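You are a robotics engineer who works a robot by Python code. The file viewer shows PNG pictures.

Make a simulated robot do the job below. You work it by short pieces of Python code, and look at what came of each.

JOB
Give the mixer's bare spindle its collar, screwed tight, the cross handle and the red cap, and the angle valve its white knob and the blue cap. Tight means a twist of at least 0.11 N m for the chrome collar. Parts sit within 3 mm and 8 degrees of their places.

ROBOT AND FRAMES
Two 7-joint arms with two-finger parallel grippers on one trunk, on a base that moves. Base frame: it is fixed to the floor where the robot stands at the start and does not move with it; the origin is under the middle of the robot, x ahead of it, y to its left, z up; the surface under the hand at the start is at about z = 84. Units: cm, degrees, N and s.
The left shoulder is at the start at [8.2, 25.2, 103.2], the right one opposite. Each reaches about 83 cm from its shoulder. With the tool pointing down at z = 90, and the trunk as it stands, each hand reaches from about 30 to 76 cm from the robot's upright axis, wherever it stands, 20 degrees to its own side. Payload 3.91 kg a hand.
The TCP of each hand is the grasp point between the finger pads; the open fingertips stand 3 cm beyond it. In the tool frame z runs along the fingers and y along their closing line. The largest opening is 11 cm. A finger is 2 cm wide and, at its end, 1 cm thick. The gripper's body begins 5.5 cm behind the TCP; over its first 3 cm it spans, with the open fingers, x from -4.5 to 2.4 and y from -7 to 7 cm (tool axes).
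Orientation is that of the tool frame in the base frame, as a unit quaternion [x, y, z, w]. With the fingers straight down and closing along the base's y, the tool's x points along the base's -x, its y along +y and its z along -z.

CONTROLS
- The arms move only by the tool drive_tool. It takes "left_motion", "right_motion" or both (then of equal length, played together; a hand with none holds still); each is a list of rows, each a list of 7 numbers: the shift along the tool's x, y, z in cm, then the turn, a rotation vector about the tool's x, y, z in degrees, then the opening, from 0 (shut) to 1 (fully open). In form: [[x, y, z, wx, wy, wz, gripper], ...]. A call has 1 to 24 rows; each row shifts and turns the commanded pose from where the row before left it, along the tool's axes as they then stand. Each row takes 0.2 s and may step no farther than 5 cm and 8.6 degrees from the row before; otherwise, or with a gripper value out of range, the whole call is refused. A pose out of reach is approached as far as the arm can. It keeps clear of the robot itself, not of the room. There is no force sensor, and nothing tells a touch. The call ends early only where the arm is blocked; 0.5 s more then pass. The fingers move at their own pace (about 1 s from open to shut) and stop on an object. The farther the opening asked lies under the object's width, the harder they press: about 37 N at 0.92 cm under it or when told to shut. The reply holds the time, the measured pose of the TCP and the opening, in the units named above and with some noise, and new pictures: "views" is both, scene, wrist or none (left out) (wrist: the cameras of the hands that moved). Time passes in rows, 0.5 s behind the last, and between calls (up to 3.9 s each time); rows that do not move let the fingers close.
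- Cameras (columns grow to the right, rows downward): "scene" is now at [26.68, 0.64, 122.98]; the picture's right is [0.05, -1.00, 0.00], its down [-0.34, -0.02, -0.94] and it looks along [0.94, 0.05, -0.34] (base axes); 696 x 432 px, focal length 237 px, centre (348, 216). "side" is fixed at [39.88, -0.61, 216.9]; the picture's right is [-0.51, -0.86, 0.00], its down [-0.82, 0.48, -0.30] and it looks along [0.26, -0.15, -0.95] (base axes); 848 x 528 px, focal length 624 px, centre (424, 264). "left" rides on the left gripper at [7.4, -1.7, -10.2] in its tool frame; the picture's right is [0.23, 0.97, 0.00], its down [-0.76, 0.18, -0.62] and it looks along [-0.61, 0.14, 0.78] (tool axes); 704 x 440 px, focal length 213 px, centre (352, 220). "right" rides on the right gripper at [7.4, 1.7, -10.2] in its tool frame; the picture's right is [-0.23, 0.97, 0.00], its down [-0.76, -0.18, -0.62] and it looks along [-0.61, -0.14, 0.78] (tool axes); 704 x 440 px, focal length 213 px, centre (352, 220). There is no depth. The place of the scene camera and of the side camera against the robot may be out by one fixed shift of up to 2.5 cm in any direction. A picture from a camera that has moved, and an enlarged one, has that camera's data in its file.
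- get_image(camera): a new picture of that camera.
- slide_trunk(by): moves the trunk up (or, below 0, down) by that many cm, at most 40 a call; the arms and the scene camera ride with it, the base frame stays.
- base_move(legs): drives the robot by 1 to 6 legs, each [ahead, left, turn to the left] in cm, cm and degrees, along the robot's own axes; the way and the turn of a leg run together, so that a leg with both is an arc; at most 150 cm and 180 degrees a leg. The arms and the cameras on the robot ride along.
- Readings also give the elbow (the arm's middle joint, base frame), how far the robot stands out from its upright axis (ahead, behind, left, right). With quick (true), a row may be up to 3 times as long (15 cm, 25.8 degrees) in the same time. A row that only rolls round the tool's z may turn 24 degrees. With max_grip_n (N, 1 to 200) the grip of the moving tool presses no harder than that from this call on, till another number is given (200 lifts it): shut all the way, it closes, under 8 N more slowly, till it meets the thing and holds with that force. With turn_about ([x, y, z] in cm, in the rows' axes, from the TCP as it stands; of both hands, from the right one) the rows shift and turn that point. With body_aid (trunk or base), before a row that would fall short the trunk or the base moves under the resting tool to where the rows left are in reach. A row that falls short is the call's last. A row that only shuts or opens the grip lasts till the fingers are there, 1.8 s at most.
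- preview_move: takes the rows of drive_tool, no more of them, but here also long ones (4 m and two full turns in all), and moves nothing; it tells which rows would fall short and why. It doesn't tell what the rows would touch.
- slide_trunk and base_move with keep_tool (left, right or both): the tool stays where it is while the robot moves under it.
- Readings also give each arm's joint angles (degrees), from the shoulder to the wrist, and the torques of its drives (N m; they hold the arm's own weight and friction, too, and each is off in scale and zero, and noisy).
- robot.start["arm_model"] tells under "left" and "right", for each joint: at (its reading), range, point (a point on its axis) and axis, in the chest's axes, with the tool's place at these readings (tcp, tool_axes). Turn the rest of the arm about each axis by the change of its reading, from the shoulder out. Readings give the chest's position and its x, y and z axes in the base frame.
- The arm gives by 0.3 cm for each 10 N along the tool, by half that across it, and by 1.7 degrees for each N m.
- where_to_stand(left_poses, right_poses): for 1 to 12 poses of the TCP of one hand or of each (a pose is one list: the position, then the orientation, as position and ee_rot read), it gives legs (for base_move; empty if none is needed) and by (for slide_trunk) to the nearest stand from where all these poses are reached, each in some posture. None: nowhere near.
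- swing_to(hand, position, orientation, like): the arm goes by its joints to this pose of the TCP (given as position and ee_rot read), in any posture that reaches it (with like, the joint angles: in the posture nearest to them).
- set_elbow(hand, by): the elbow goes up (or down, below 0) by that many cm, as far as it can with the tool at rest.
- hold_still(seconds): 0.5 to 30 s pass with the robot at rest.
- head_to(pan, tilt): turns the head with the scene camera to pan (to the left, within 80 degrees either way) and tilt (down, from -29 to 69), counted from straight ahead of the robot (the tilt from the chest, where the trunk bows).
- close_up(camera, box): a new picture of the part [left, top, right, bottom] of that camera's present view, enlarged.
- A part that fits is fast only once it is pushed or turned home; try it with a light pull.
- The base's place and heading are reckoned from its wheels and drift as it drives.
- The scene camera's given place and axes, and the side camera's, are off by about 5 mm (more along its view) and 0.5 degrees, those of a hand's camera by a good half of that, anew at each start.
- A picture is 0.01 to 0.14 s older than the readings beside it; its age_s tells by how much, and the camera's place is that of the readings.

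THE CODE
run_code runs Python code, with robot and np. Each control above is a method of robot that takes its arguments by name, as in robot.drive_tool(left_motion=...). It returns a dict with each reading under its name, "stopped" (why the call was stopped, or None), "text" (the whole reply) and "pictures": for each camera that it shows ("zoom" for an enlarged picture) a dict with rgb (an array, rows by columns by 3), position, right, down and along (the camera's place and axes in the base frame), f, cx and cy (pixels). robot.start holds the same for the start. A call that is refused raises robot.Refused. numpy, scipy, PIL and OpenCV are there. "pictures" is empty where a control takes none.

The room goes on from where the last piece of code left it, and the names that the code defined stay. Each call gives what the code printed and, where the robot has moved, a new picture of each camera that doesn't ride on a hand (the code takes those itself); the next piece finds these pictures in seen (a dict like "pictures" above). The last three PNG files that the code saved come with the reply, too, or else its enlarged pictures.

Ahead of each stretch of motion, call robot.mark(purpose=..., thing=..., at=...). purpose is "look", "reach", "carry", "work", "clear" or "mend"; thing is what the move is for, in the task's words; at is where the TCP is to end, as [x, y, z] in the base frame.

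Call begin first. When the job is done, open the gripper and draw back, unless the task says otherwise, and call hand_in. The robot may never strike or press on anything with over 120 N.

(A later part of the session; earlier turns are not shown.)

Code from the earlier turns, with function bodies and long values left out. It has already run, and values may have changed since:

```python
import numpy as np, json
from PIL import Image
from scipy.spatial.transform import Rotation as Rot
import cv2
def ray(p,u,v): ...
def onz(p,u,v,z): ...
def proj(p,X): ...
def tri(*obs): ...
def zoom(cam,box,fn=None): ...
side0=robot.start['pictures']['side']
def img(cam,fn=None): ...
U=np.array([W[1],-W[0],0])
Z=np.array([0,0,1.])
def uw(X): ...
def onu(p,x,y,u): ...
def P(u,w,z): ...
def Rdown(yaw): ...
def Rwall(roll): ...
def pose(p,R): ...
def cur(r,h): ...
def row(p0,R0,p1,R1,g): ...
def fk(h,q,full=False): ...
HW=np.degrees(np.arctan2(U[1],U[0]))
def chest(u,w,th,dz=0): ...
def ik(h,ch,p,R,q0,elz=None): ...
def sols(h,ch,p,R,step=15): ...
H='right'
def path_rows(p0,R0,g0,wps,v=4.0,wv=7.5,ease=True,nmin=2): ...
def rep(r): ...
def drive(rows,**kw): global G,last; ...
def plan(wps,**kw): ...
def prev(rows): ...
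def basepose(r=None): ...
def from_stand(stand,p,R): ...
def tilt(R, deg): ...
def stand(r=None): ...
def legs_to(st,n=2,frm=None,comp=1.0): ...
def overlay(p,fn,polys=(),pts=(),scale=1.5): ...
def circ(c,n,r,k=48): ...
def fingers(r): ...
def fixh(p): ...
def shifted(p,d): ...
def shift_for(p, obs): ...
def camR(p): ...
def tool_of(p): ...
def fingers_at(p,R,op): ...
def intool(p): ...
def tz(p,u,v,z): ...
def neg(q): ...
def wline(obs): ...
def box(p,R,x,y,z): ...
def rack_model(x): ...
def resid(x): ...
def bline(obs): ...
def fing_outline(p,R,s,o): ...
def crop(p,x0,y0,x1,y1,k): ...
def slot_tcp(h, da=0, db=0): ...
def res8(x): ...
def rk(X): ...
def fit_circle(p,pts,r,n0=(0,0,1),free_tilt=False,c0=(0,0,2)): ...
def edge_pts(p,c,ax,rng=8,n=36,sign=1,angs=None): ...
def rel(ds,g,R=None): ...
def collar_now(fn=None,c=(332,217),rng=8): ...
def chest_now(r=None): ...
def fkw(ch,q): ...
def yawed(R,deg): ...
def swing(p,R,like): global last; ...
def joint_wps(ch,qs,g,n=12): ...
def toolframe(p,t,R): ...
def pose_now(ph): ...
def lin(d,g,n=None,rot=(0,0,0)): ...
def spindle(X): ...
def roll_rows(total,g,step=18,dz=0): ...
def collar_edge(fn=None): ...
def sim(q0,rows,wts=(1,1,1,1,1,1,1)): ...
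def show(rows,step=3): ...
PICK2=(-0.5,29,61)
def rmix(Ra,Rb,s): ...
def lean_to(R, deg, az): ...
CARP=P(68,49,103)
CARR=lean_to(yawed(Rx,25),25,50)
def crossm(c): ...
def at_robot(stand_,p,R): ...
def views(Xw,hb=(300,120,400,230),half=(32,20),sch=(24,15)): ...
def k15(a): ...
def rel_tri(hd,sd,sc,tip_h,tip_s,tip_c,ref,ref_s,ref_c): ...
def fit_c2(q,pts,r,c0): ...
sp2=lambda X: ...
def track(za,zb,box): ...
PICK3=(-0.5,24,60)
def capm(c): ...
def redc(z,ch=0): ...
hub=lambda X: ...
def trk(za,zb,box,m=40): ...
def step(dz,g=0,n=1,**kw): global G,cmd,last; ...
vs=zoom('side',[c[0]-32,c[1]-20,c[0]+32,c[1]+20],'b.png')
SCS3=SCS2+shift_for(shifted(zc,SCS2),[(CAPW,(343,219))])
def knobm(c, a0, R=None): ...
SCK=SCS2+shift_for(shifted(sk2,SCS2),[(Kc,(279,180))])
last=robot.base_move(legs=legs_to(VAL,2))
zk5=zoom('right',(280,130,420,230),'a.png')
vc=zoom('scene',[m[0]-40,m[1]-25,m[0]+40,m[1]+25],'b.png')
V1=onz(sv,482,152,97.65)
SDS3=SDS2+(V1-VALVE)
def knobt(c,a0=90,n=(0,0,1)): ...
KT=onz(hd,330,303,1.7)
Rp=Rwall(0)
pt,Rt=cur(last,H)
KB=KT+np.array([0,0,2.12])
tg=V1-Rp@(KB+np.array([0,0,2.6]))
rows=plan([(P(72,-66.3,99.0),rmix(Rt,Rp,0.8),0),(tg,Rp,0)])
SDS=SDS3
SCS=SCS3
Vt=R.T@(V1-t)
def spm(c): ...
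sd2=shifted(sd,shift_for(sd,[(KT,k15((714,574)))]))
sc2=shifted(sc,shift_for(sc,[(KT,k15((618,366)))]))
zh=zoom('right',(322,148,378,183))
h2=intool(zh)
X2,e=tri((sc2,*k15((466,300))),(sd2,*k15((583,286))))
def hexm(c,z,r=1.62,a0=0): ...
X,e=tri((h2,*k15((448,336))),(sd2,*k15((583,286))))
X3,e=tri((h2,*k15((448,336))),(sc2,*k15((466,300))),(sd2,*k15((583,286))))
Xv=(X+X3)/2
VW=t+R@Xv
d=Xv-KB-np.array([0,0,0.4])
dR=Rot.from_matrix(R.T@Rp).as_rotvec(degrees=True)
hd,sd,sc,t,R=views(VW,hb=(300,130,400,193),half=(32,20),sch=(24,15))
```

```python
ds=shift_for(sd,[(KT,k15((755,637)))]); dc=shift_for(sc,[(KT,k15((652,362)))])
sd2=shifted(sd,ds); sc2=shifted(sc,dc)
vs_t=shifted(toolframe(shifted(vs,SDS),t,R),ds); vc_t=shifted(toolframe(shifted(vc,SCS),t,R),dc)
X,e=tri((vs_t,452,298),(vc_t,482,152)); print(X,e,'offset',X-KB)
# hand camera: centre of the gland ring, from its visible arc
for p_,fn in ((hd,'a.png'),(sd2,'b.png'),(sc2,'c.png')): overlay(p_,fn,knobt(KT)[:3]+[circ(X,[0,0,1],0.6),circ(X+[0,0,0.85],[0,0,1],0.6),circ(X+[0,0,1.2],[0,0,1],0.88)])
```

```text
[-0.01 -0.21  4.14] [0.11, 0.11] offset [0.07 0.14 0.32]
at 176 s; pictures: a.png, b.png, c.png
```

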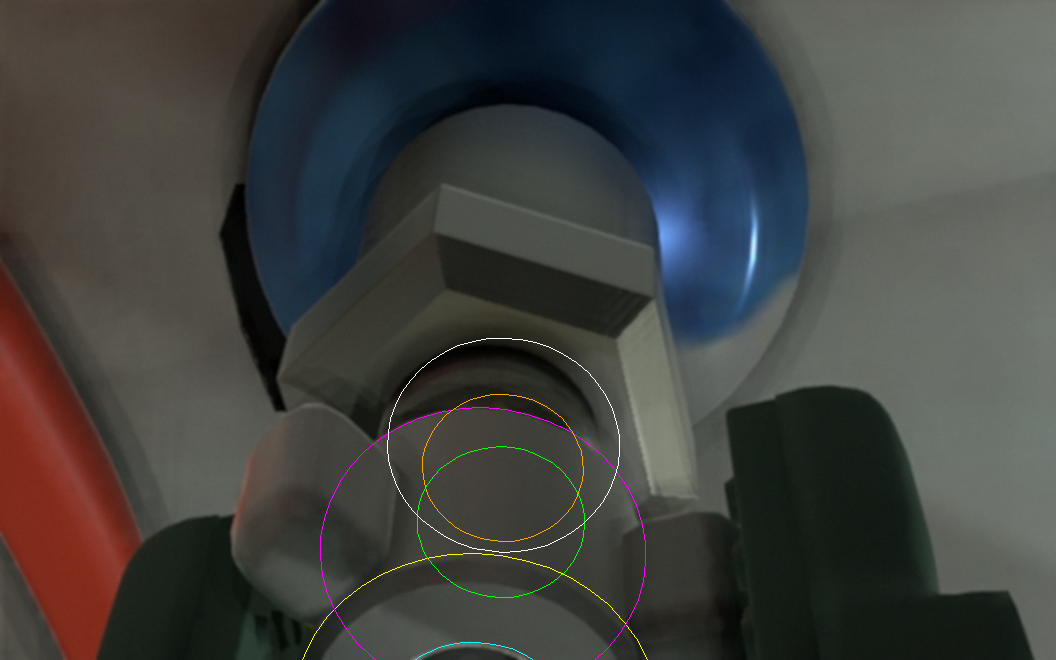

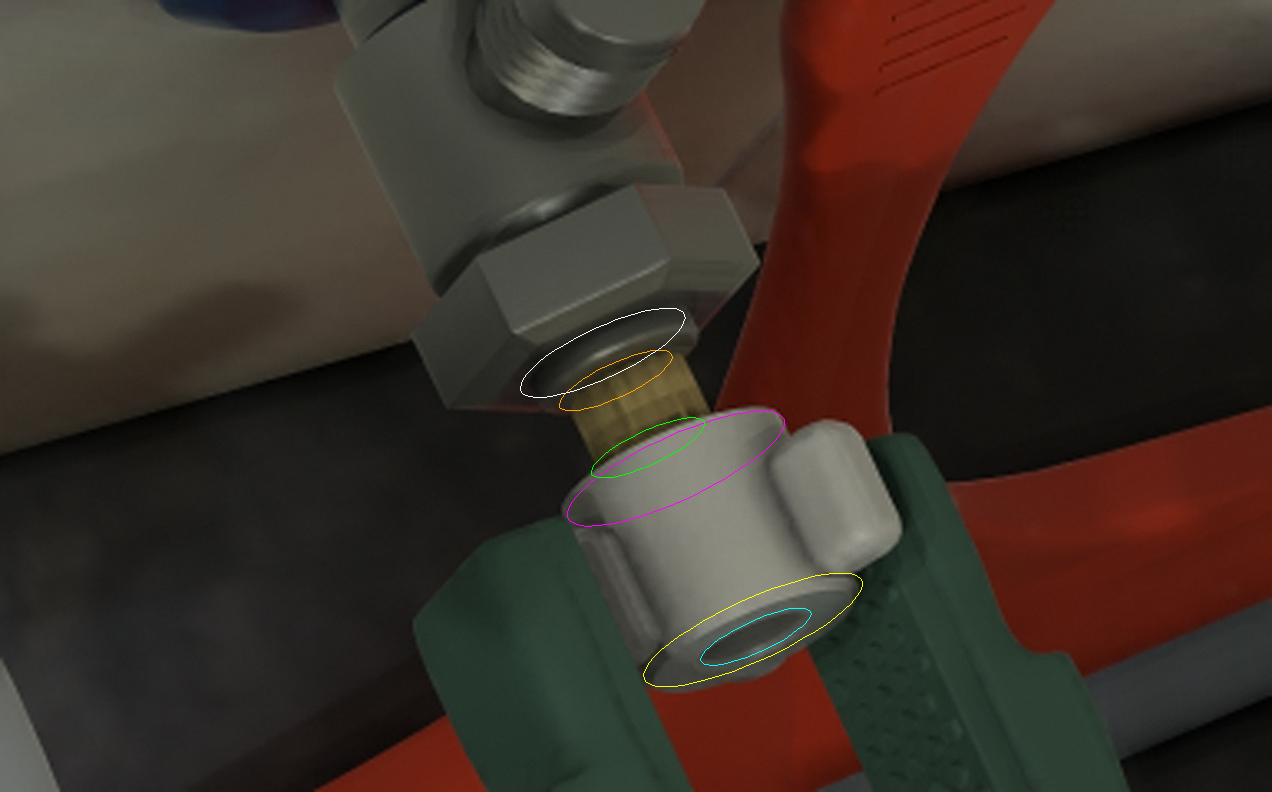

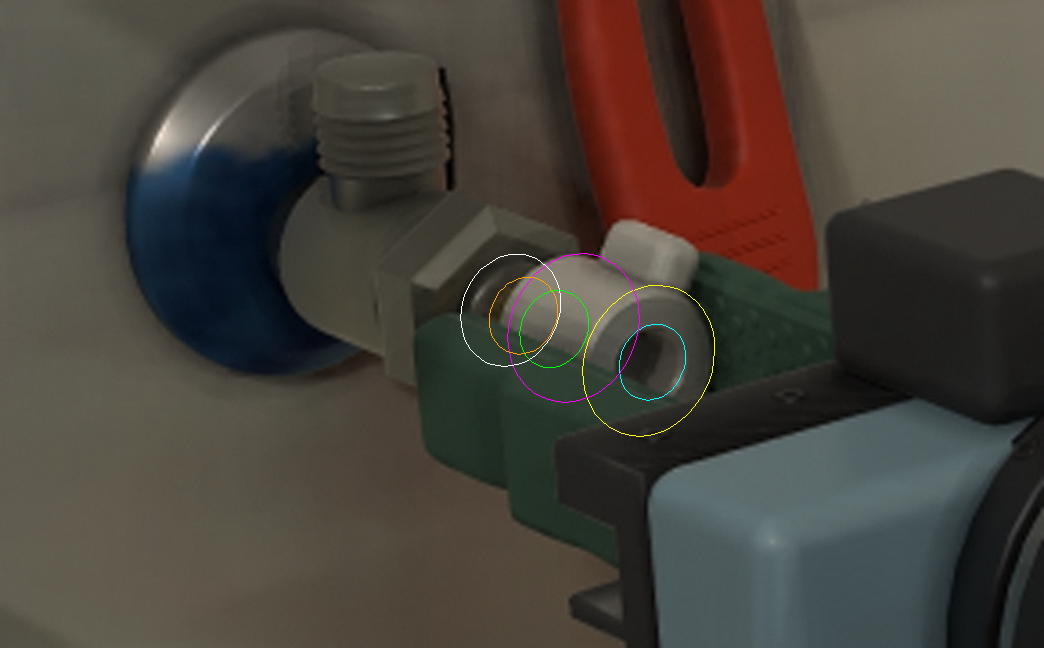

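```python
c=proj(shifted(side0,SDS),VW); boxS=[c[0]-26,c[1]-15,c[0]+26,c[1]+19]
ref=zoom('side',boxS,'a.png')
BC=(400,270,590,420); BF=(250,330,380,480); BX=(250,90,480,200)
def trk(za,zb,box,m=110):
    x0,y0,x1,y1=box; A=cv2.GaussianBlur(za['rgb'].astype(np.float32),(0,0),1.2); B=cv2.GaussianBlur(zb['rgb'].astype(np.float32),(0,0),1.2)
    X0,Y0=max(0,x0-m),max(0,y0-m)
    r=cv2.matchTemplate(B[Y0:y1+m,X0:x1+m],A[y0:y1,x0:x1],cv2.TM_CCOEFF_NORMED); _,v,_,(x,y)=cv2.minMaxLoc(r)
    dx=dy=0
    if 0<x<r.shape[1]-1: dx=0.5*(r[y,x-1]-r[y,x+1])/(r[y,x-1]-2*r[y,x]+r[y,x+1])
    if 0<y<r.shape[0]-1: dy=0.5*(r[y-1,x]-r[y+1,x])/(r[y-1,x]-2*r[y,x]+r[y+1,x])
    return np.round([x+dx-(x0-X0),y+dy-(y0-Y0)],1)
robot.mark(purpose='work',thing='white knob',at=[float(x) for x in t+U*1.1])
last=robot.drive_tool(right_motion=[[0.0,0.03,0.3,0,0,0,0],[0,0,0.3,0,0,0,0],[0,0,0.3,0,0,0,0]]); rep(last); cmd=0.9
z=zoom('side',boxS,'b.png'); print(trk(ref,z,BC),trk(ref,z,BF),trk(ref,z,BX))
zh=zoom('right',(280,130,420,230),'c.png'); print('in grip',trk(zk5,zh,(255,230,400,360),30))
```

```text
t 176.7 stop None | uwz [ 83.71 -67.09  97.6 ] open 2.92 | q [108.  70. -79.  71. -22. -16. 109.] elbow [ 34.4 -71.6 100.4] | tq [13.46, 3.2, 8.15, 0.38, -0.37, 0.17, 0.0] | base [-5.58, -22.49, -0.8]
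   ["right joints allow a turn about the tool's z of: [310.0, -330.0]"]
[-30.1 -50.6] [-31.1 -50.9] [ 0.7 -1.3]
in grip [-0.2  5. ]
at 177 s; pictures: scene, side, a.png, b.png, c.png
```

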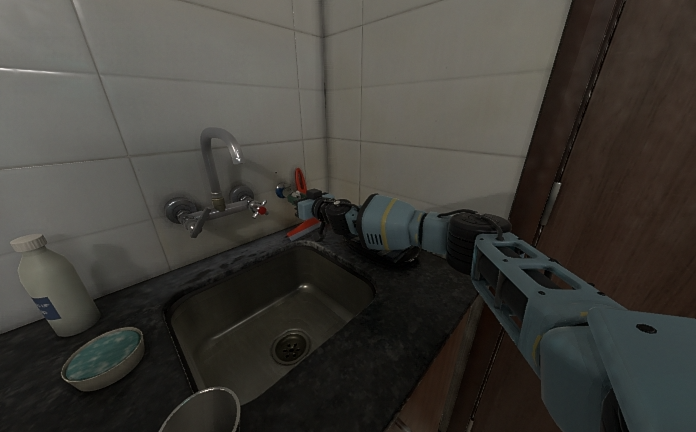

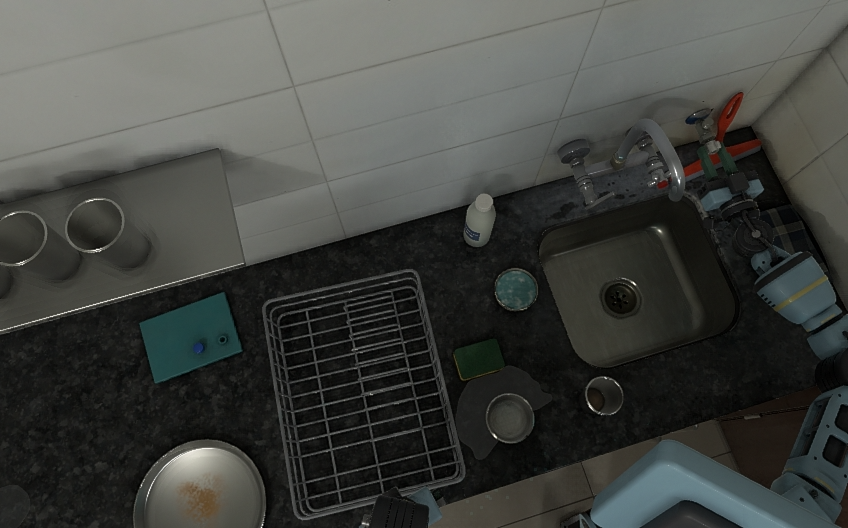

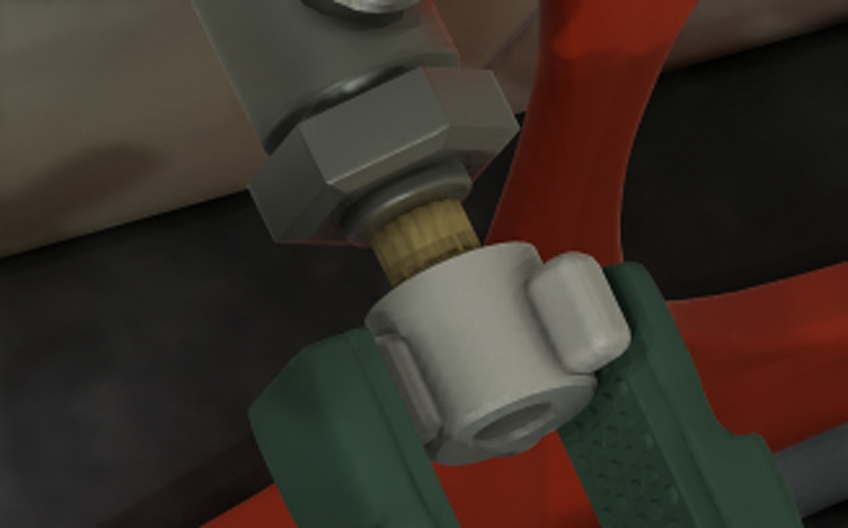

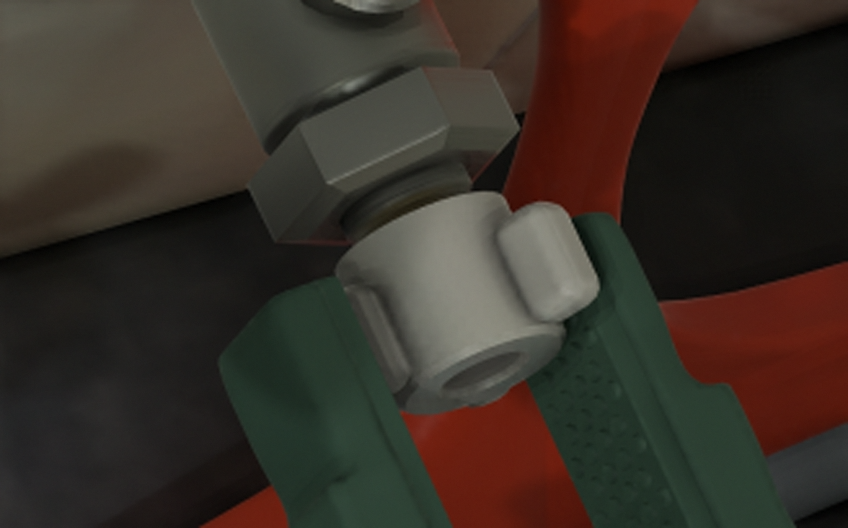

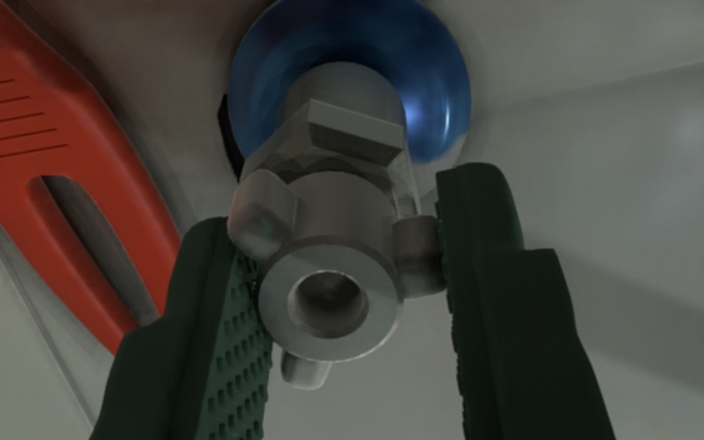

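```python
BC=(420,310,590,440)
for dz in (0.25,0.3,0.35,0.35): z=step(dz)
Image.fromarray(z['rgb']).save('b.png')
zh=zoom('right',(280,130,420,230),'c.png')
```

```text
1.15 cap [-31.9 -61.7] fing [-32.3 -60.3] cross [ 1.1 -1.2] | uwz [ 83.87 -67.18  97.49] op 2.92 tq [14.58, 1.81, 7.97, 0.74, -0.21, 0.01, -0.12] None
1.45 cap [-31.9 -61.7] fing [-32.3 -60.3] cross [ 1.1 -1.2] | uwz [ 83.87 -67.18  97.49] op 2.92 tq [14.7, 1.54, 8.86, 0.67, -0.36, -0.06, -0.07] None
1.8 cap [-32.  -61.8] fing [-32.6 -60.7] cross [ 1.1 -1.2] | uwz [ 83.87 -67.18  97.49] op 2.92 tq [15.94, 0.25, 9.81, 0.61, -0.39, -0.28, -0.03] None
2.15 cap [-32.  -61.8] fing [-32.6 -60.9] cross [ 1.1 -1.2] | uwz [ 83.88 -67.18  97.49] op 2.92 tq [17.12, -0.2, 9.76, -0.6, -0.24, -0.53, -0.12] None
at 179 s; pictures: scene, side, b.png, c.png
```

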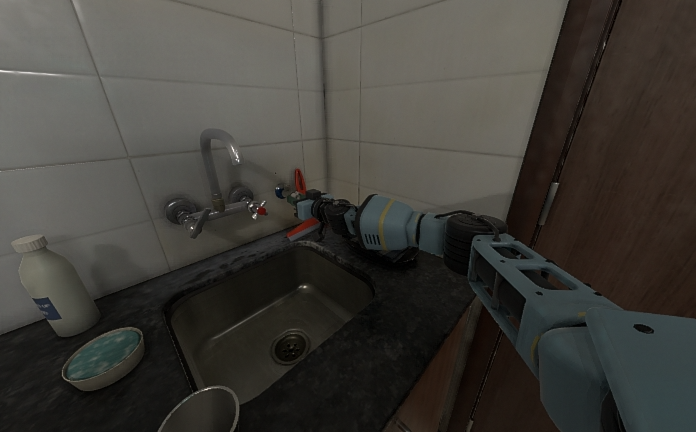

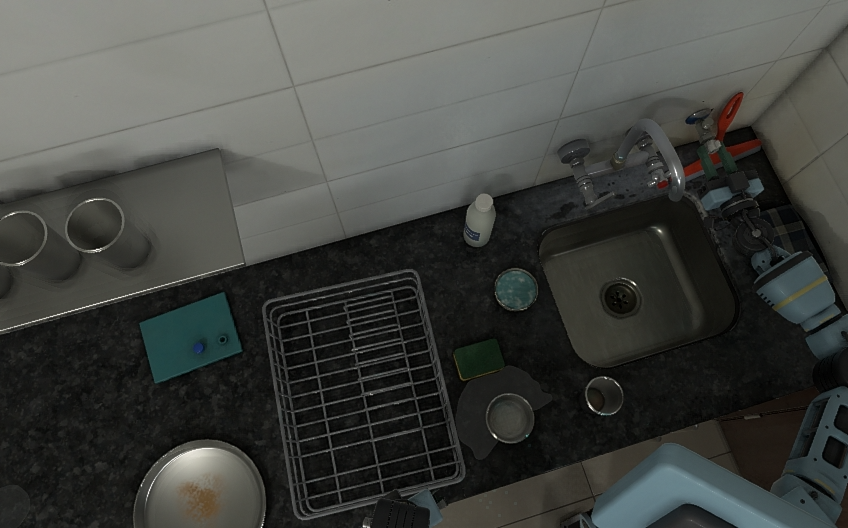

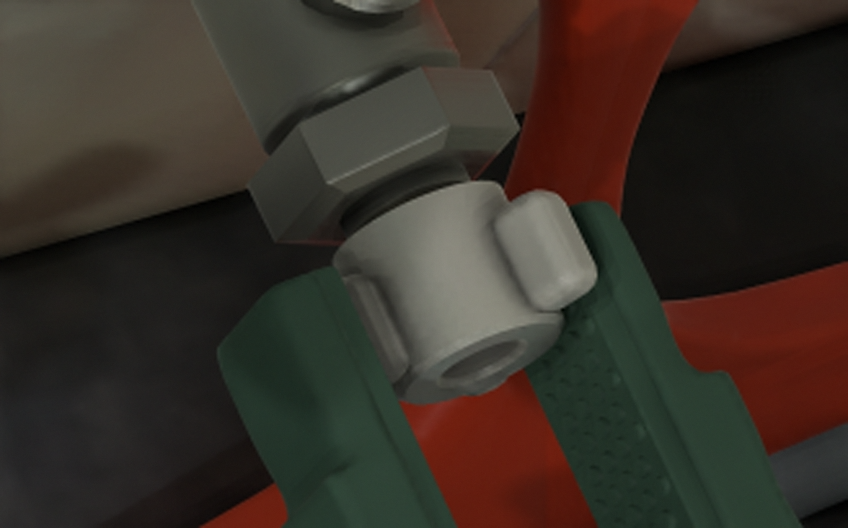

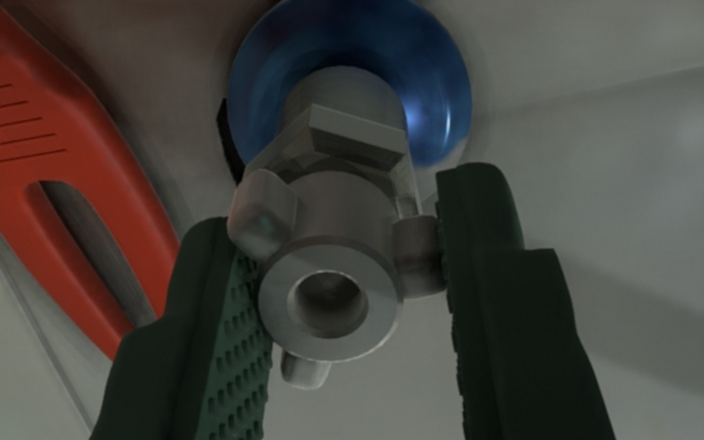

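```python
z=step(-1.05,n=2)
s0=trk(ref,z,BC)
for dz in (-0.08,-0.07):
    z=step(dz)
    if np.linalg.norm(trk(ref,z,BC)-[-31.9,-61.7])>2.0: break
Image.fromarray(z['rgb']).save('b.png')
```

```text
1.1 cap [-32.  -61.7] fing [-32.8 -61. ] cross [ 1.  -1.2] | uwz [ 83.88 -67.17  97.49] op 2.92 tq [13.99, 1.15, 8.65, 1.05, -0.2, 0.25, -0.04] None
1.02 cap [-32.  -61.7] fing [-32.8 -61.1] cross [ 1.  -1.2] | uwz [ 83.88 -67.17  97.49] op 2.92 tq [14.38, 1.63, 7.61, 1.46, -0.07, 0.36, -0.04] None
0.95 cap [-31.9 -61.7] fing [-32.8 -61. ] cross [ 1.  -1.2] | uwz [ 83.88 -67.17  97.49] op 2.92 tq [13.53, 3.15, 7.44, 1.72, -0.12, 0.43, -0.11] None
at 180 s; pictures: scene, side, b.png
```

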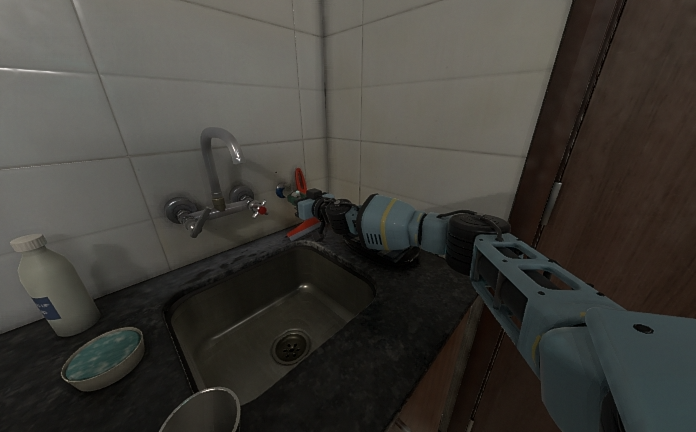

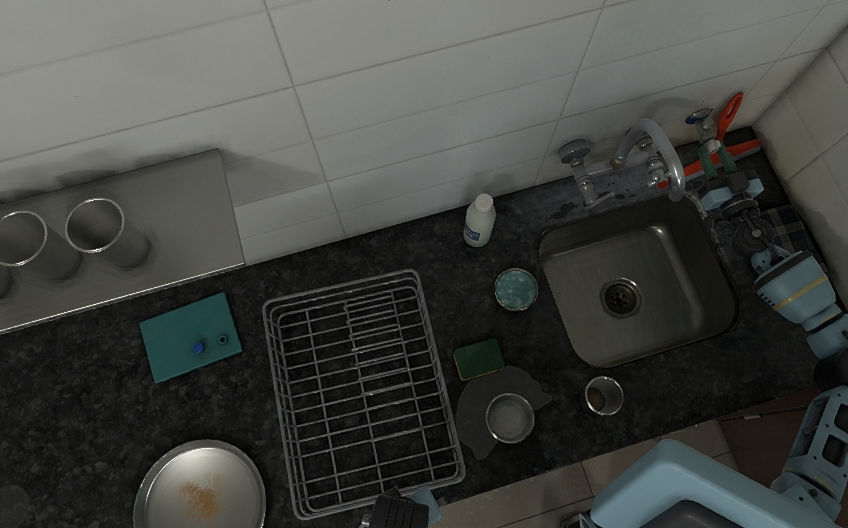

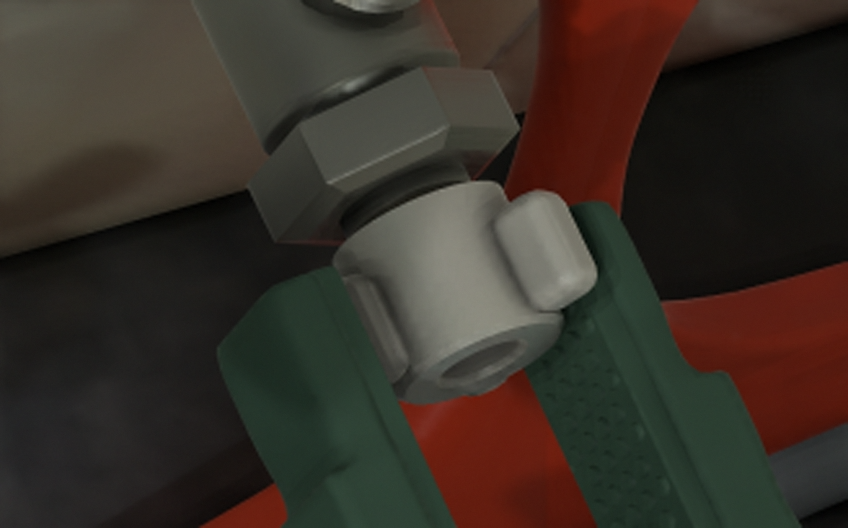

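```python
z=step(-0.14)
Image.fromarray(z['rgb']).save('b.png')
```

```text
0.81 cap [-31.9 -61.7] fing [-32.8 -61. ] cross [ 1.  -1.2] | uwz [ 83.88 -67.17  97.49] op 2.92 tq [13.25, 3.45, 6.99, 1.95, -0.1, 0.5, 0.03] None
at 181 s; pictures: scene, side, b.png
```

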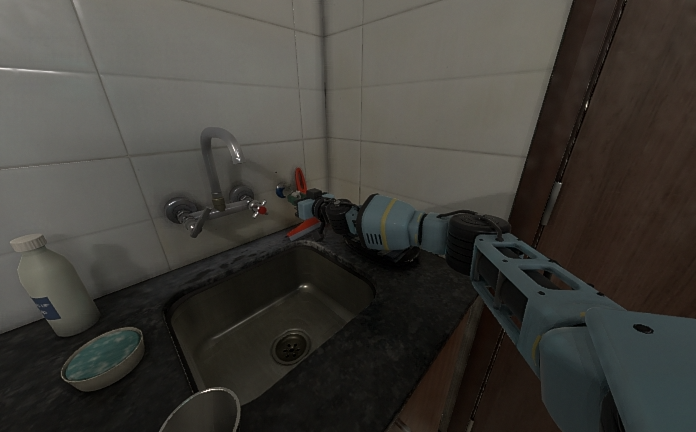

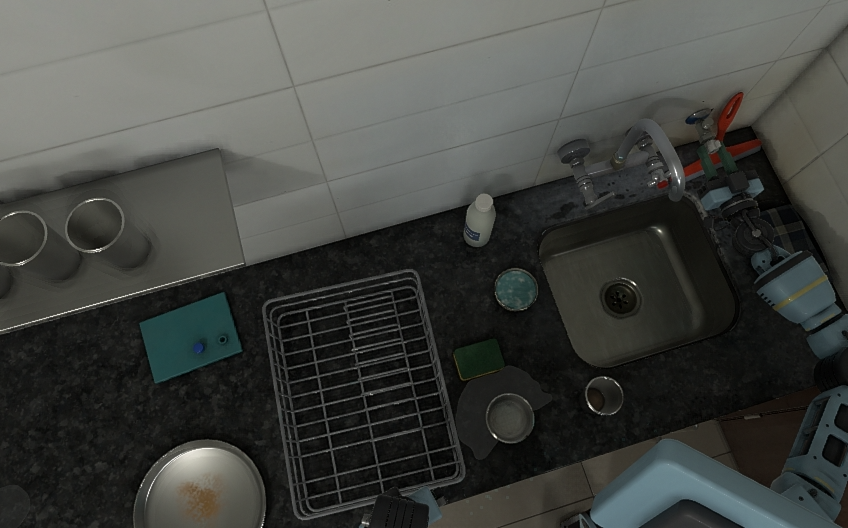

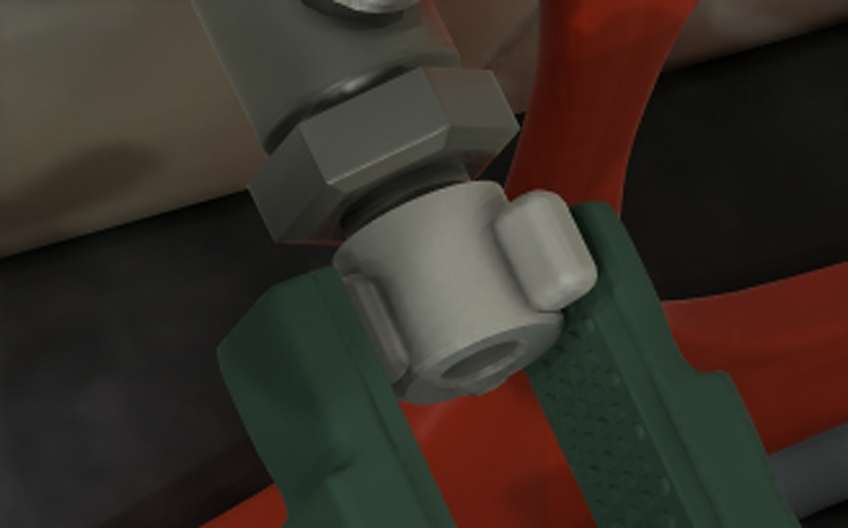

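```python
t,R=cur(last,H); KNOBW=t+R@KT; print('knob top',uw(KNOBW))
pc,Rc=from_stand(PICK2,CARP,CARR)
robot.mark(purpose='clear',thing='white knob',at=[float(x) for x in pc])
last=robot.drive_tool(right_motion=[[0.08,-0.06,0.24,0,0,0,0],[0,0,0,0,0,0,0.4]]); G=0.4; rep(last)
z=zoom('side',boxS); print('knob',trk(ref,z,BC))
pt,Rt=cur(last,H)
rows=path_rows(pt,Rt,0.4,[(pt-U*4,Rt,0.4),(P(72.5,-66.3,99.0),rmix(Rt,Rc,0.25),0.38),(pc,Rc,0.35)])
show(rows)
if np.linalg.norm(trk(ref,z,BC)-[-31.9,-61.7])<3:
    drive(rows)
    zK=zoom('side',boxS,'b.png'); print('knob',trk(ref,zK,BC))
    sc0=img('scene'); c=proj(shifted(sc0,SCS),KNOBW); zKc=zoom('scene',[c[0]-24,c[1]-15,c[0]+24,c[1]+15],'a.png')
```

```text
knob top [ 85.58 -67.52  97.58]
t 181.4 stop None | uwz [ 83.78 -66.86  97.45] open 4.46 | q [107.  69. -78.  70. -23. -15. 109.] elbow [ 34.6 -71.7 100.4] | tq [14.28, 5.14, 7.94, 0.29, -0.09, -0.21, -0.09] | base [-5.59, -22.48, -0.8]
   ["right joints allow a turn about the tool's z of: [310.0, -330.0]"]
knob [-30.4 -61.9]
    2 [114.  83. -86.  92.   3. -25.  91.] tcp [ 76.4 -67.   97.7] elbow [ 28.3 -75.9 102.6] wrist [ 58. -66. 100.]
    5 [125.  89. -83. 106.  47. -48.  62.] tcp [ 69.5 -65.7  99.7] elbow [ 24.8 -77.4 103.9] wrist [ 52. -64. 108.]
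    8 [131.  87. -77. 108.  68. -74.  59.] tcp [ 64.3 -63.6 101.3] elbow [ 25.7 -77.  104.7] wrist [ 51. -62. 115.]
    11 [135.  80. -74. 102.  82. -93.  65.] tcp [ 61.5 -60.7 102.7] elbow [ 29.2 -75.4 106. ] wrist [ 53. -61. 120.]
    12 [135.  79. -74. 101.  84. -95.  66.] tcp [ 61.3 -60.3 102.9] elbow [ 29.8 -75.  106.2] wrist [ 53. -61. 120.]
    min elbow z 100.4
t 184.5 stop None | uwz [ 61.36 -60.1  102.91] open 3.98 | q [136.  79. -75. 101.  84. -95.  66.] elbow [ 30.  -74.9 106.6] | tq [9.72, -2.7, 7.84, -0.43, -0.17, 0.43, -0.07] | base [-5.58, -22.49, -0.8]
   ["right joints allow a turn about the tool's z of: [100.0, -230.0]"]
knob [-31.  -61.8]
at 184 s; pictures: scene, side, b.png, a.png
```

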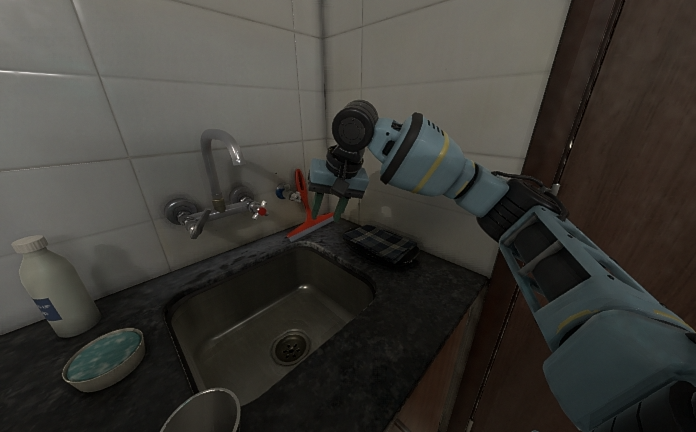

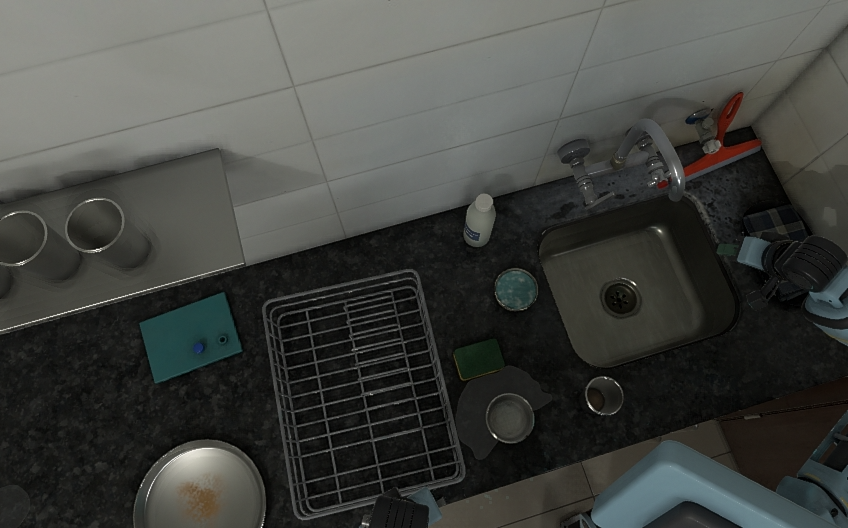

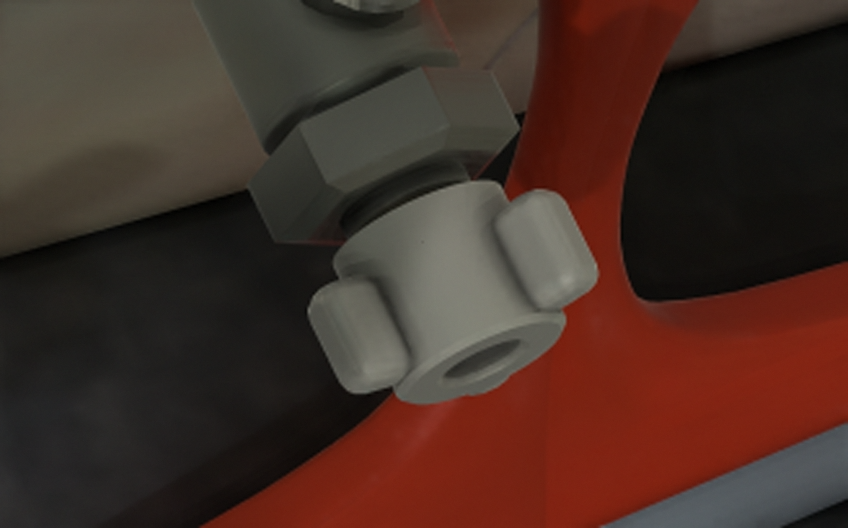

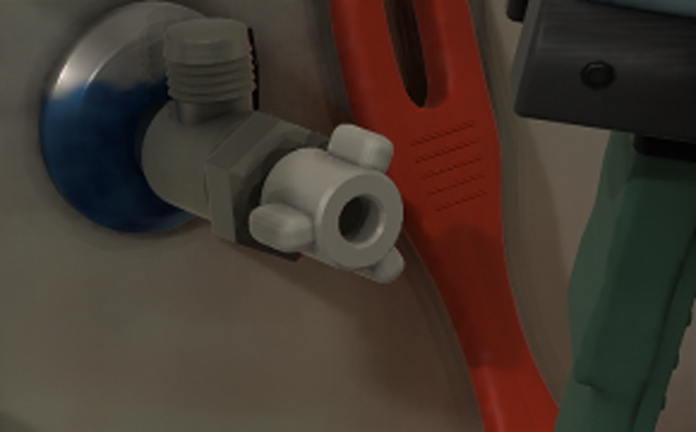

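```python
SCS=SCS+shift_for(shifted(zKc,SCS),[(KNOBW,(362,219))]); print(SCS)
robot.mark(purpose='reach',thing='blue cap',at=[float(x) for x in P(74.9,50.3,89.2)])
last=robot.base_move(legs=legs_to(PICK3,2)); rep(last); print(stand())
zb=img('right')
c=proj(fixh(zb),P(74.9,50.3,87.0)); print(c)
zb=zoom('right',[c[0]-40,c[1]-25,c[0]+40,c[1]+25],'b.png')
sc0=img('scene'); c=proj(shifted(sc0,SCK),P(74.9,50.3,86.5)); sb=zoom('scene',[c[0]-16,c[1]-10,c[0]+16,c[1]+10],'c.png')
```

```text
[-0.2  -0.61  0.74]
t 189.0 stop None | uwz [ 66.87  45.54 103.1 ] open 3.98 | q [136.  79. -75. 101.  84. -95.  66.] elbow [ 56.8  12.  106.7] | tq [9.63, -3.34, 7.52, -0.37, -0.16, 0.49, -0.1] | base [4.44, 23.83, 47.8]
[-1.59 24.19 62.12]
[341.6  150.37]
at 189 s; pictures: scene, side, b.png, c.png
```

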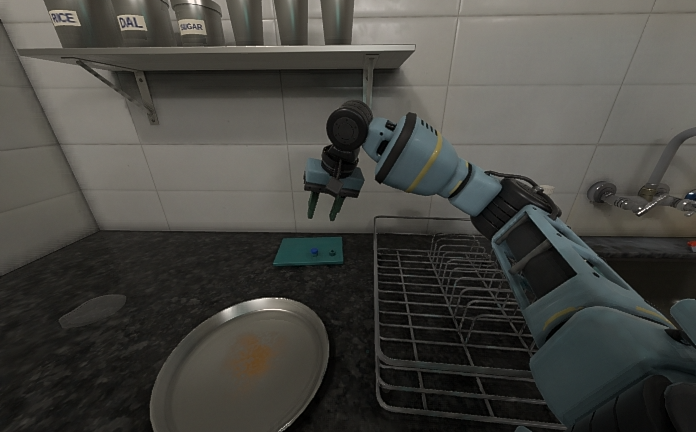

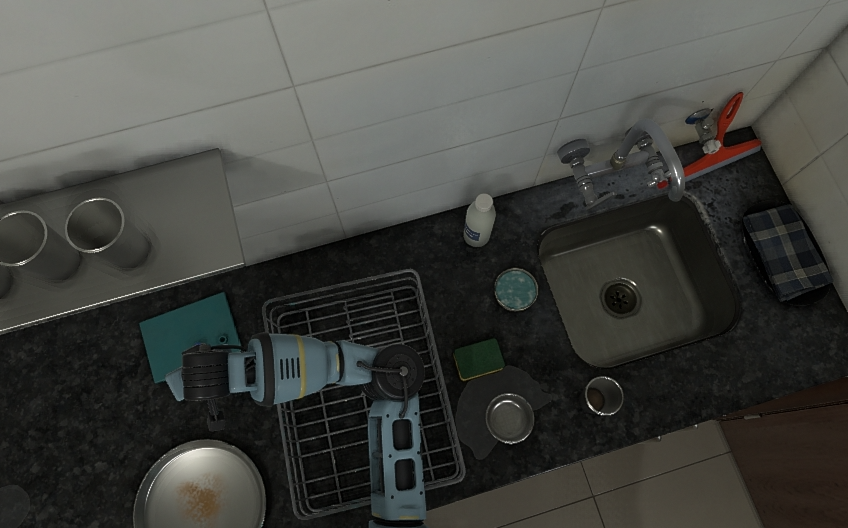

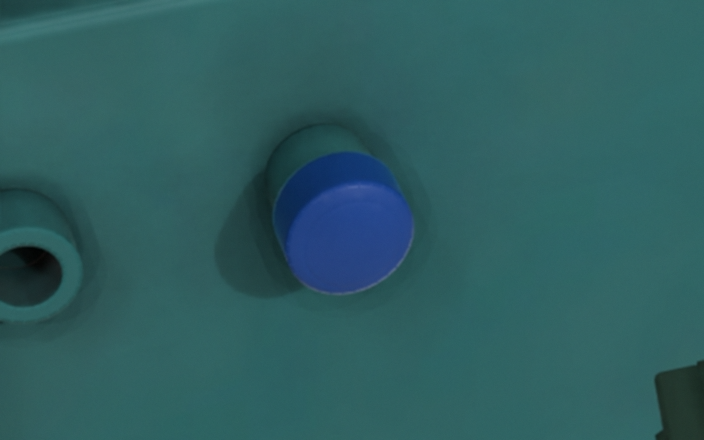

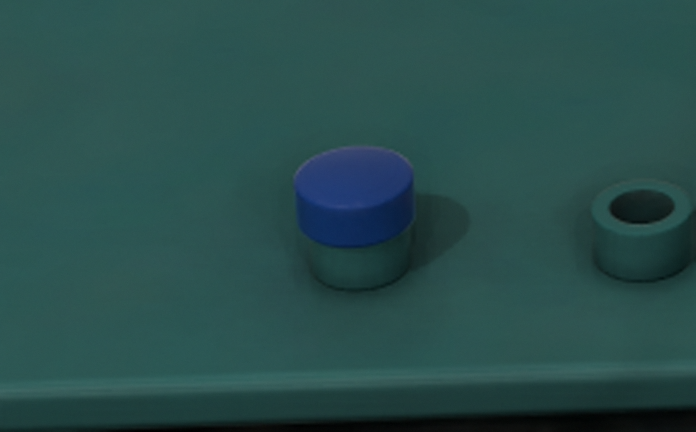

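```python
hb=fixh(zb); Bc=onz(hb,350,238,87.0); print(uw(Bc))
Rg=Rdown(HW+5); ph=Bc+Z*5.0; pt,Rt=cur(last,H)
rows=plan([(ph-U*1.5+[0,0,4.5],rmix(Rt,Rg,0.85),0.35),(ph,Rg,0.35)]); show(rows+[[0,0,2.8,0,0,0,0.35]])
qs=sim(last['right_joint angles'],rows+[[0,0,2.8,0,0,0,0.35]]); ez=min(fkw(chest_now(),q)[2][2] for q in qs)
if ez>103.5:
    drive(rows)
    zb1=zoom('right',(290,125,400,194)); t,R=pose_now(zb1); hb1=intool(zb1)
    bt=R.T@(Bc-t); print(bt)
    overlay(hb1,'a.png',capm(bt)+fingers_at(np.zeros(3),np.eye(3),last['right_opening']))
    SCB=SCK+shift_for(shifted(sb,SCK),[(Bc,(353,180))])
    sc0=img('scene'); c=proj(shifted(sc0,SCB),Bc+Z*1); sb1=zoom('scene',[c[0]-20,c[1]-12.5,c[0]+20,c[1]+12.5])
    overlay(toolframe(shifted(sb1,SCB),t,R),'b.png',capm(bt)+fingers_at(np.zeros(3),np.eye(3),last['right_opening']))
```

```text
[75.17 50.34 87.  ]
    2 [ 134.   67.  -78.   78.   84. -100.   62.] tcp [ 71.3  49.1 100. ] elbow [ 57.6  19.3 107.3] wrist [ 68.  46. 119.]
    5 [ 129.   56.  -82.   55.   85. -101.   55.] tcp [74.9 50.4 93.1] elbow [ 57.1  25.6 106.1] wrist [ 75.  50. 112.]
    7 [124.  57. -83.  55.  86. -97.  55.] tcp [75.2 50.3 89.1] elbow [ 57.2  25.5 104.6] wrist [ 75.  50. 108.]
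    min elbow z 104.6
t 190.9 stop None | uwz [75.3  50.21 91.9 ] open 3.98 | q [ 129.   56.  -82.   54.   85. -101.   54.] elbow [ 56.9  25.7 105.1] | tq [16.0, -0.82, 6.34, 0.57, -0.02, 0.27, -0.02] | base [4.44, 23.85, 47.8]
   ["right joints allow a turn about the tool's z of: [120.0, -220.0]"]
[0.15 0.2  4.93]
at 191 s; pictures: scene, side, a.png, b.png
```

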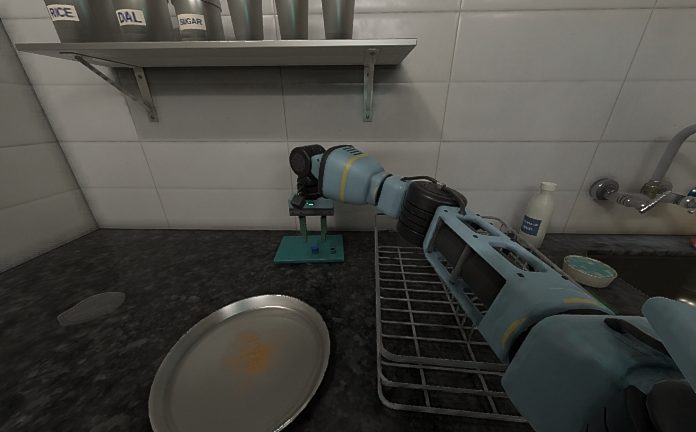

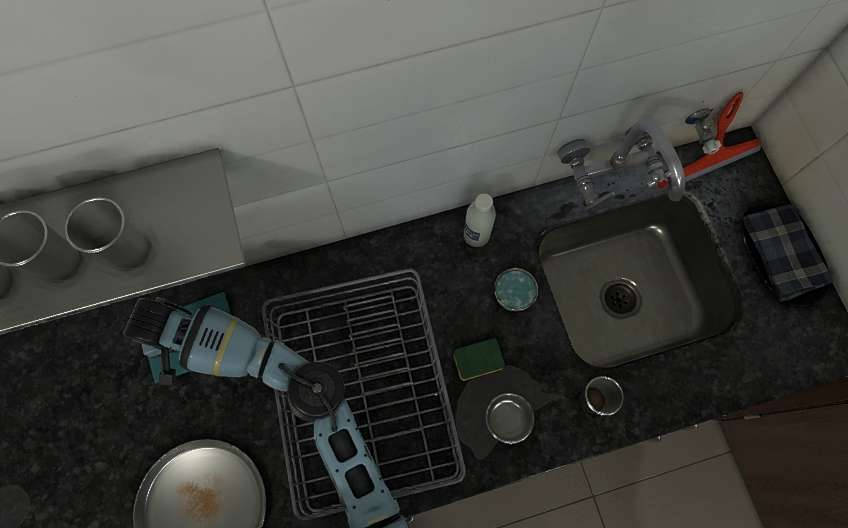

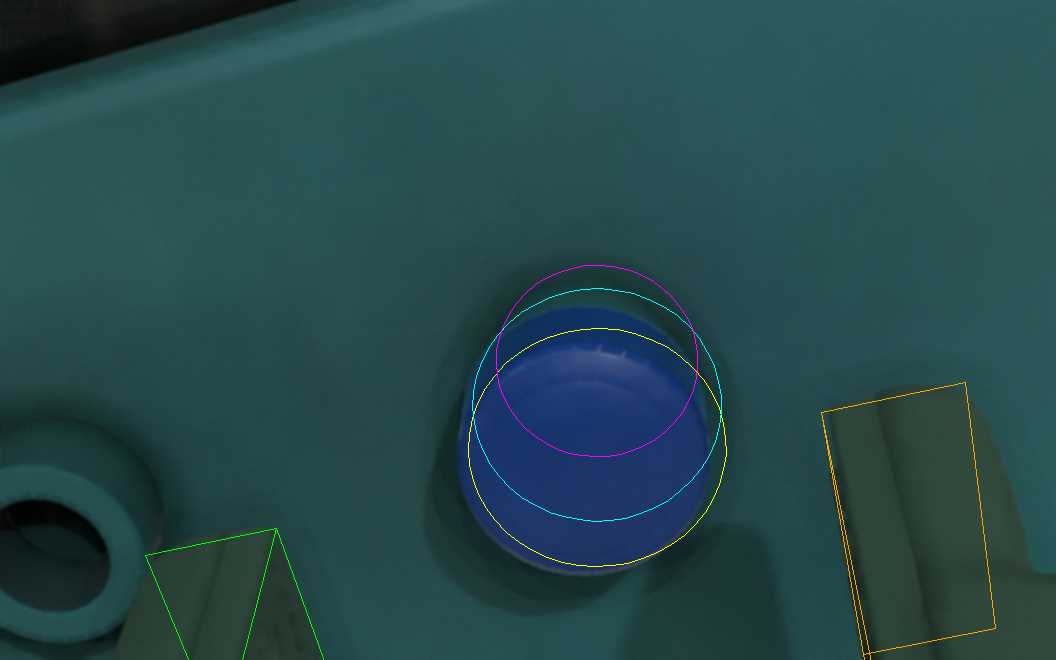

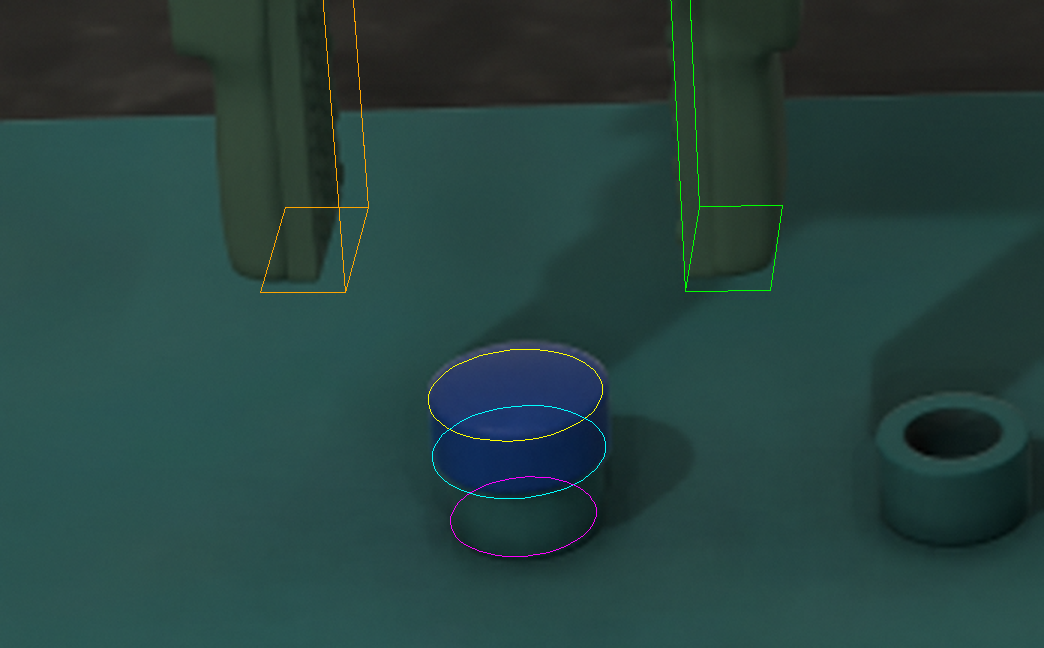

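```python
bt=onz(hb1,*k15((585,460)),4.96); print(bt)
d=bt-np.array([0,0,2.33])
drive([[float(x) for x in d*s]+[0,0,0,g] for s,g in ((0.3,0.35),(0.45,0.32),(0.25,0.3))])
zb2=zoom('right',(300,150,400,213)); t,R=pose_now(zb2); hb2=intool(zb2)
overlay(hb2,'a.png',capm([0,0,2.33])+fingers_at(np.zeros(3),np.eye(3),last['right_opening']))
sc0=img('scene'); c=proj(shifted(sc0,SCB),Bc); sb2=zoom('scene',[c[0]-16,c[1]-10,c[0]+16,c[1]+10],'b.png')
```

```text
[0.09 0.08 4.96]
t 191.9 stop None | uwz [75.25 50.35 89.43] open 3.26 | q [126.  57. -82.  55.  86. -98.  55.] elbow [ 57.3  25.5 104.4] | tq [16.07, -0.95, 6.66, 0.32, 0.09, 0.21, -0.07] | base [4.44, 23.85, 47.8]
   ["right joints allow a turn about the tool's z of: [110.0, -220.0]"]
at 192 s; pictures: scene, side, a.png, b.png
```

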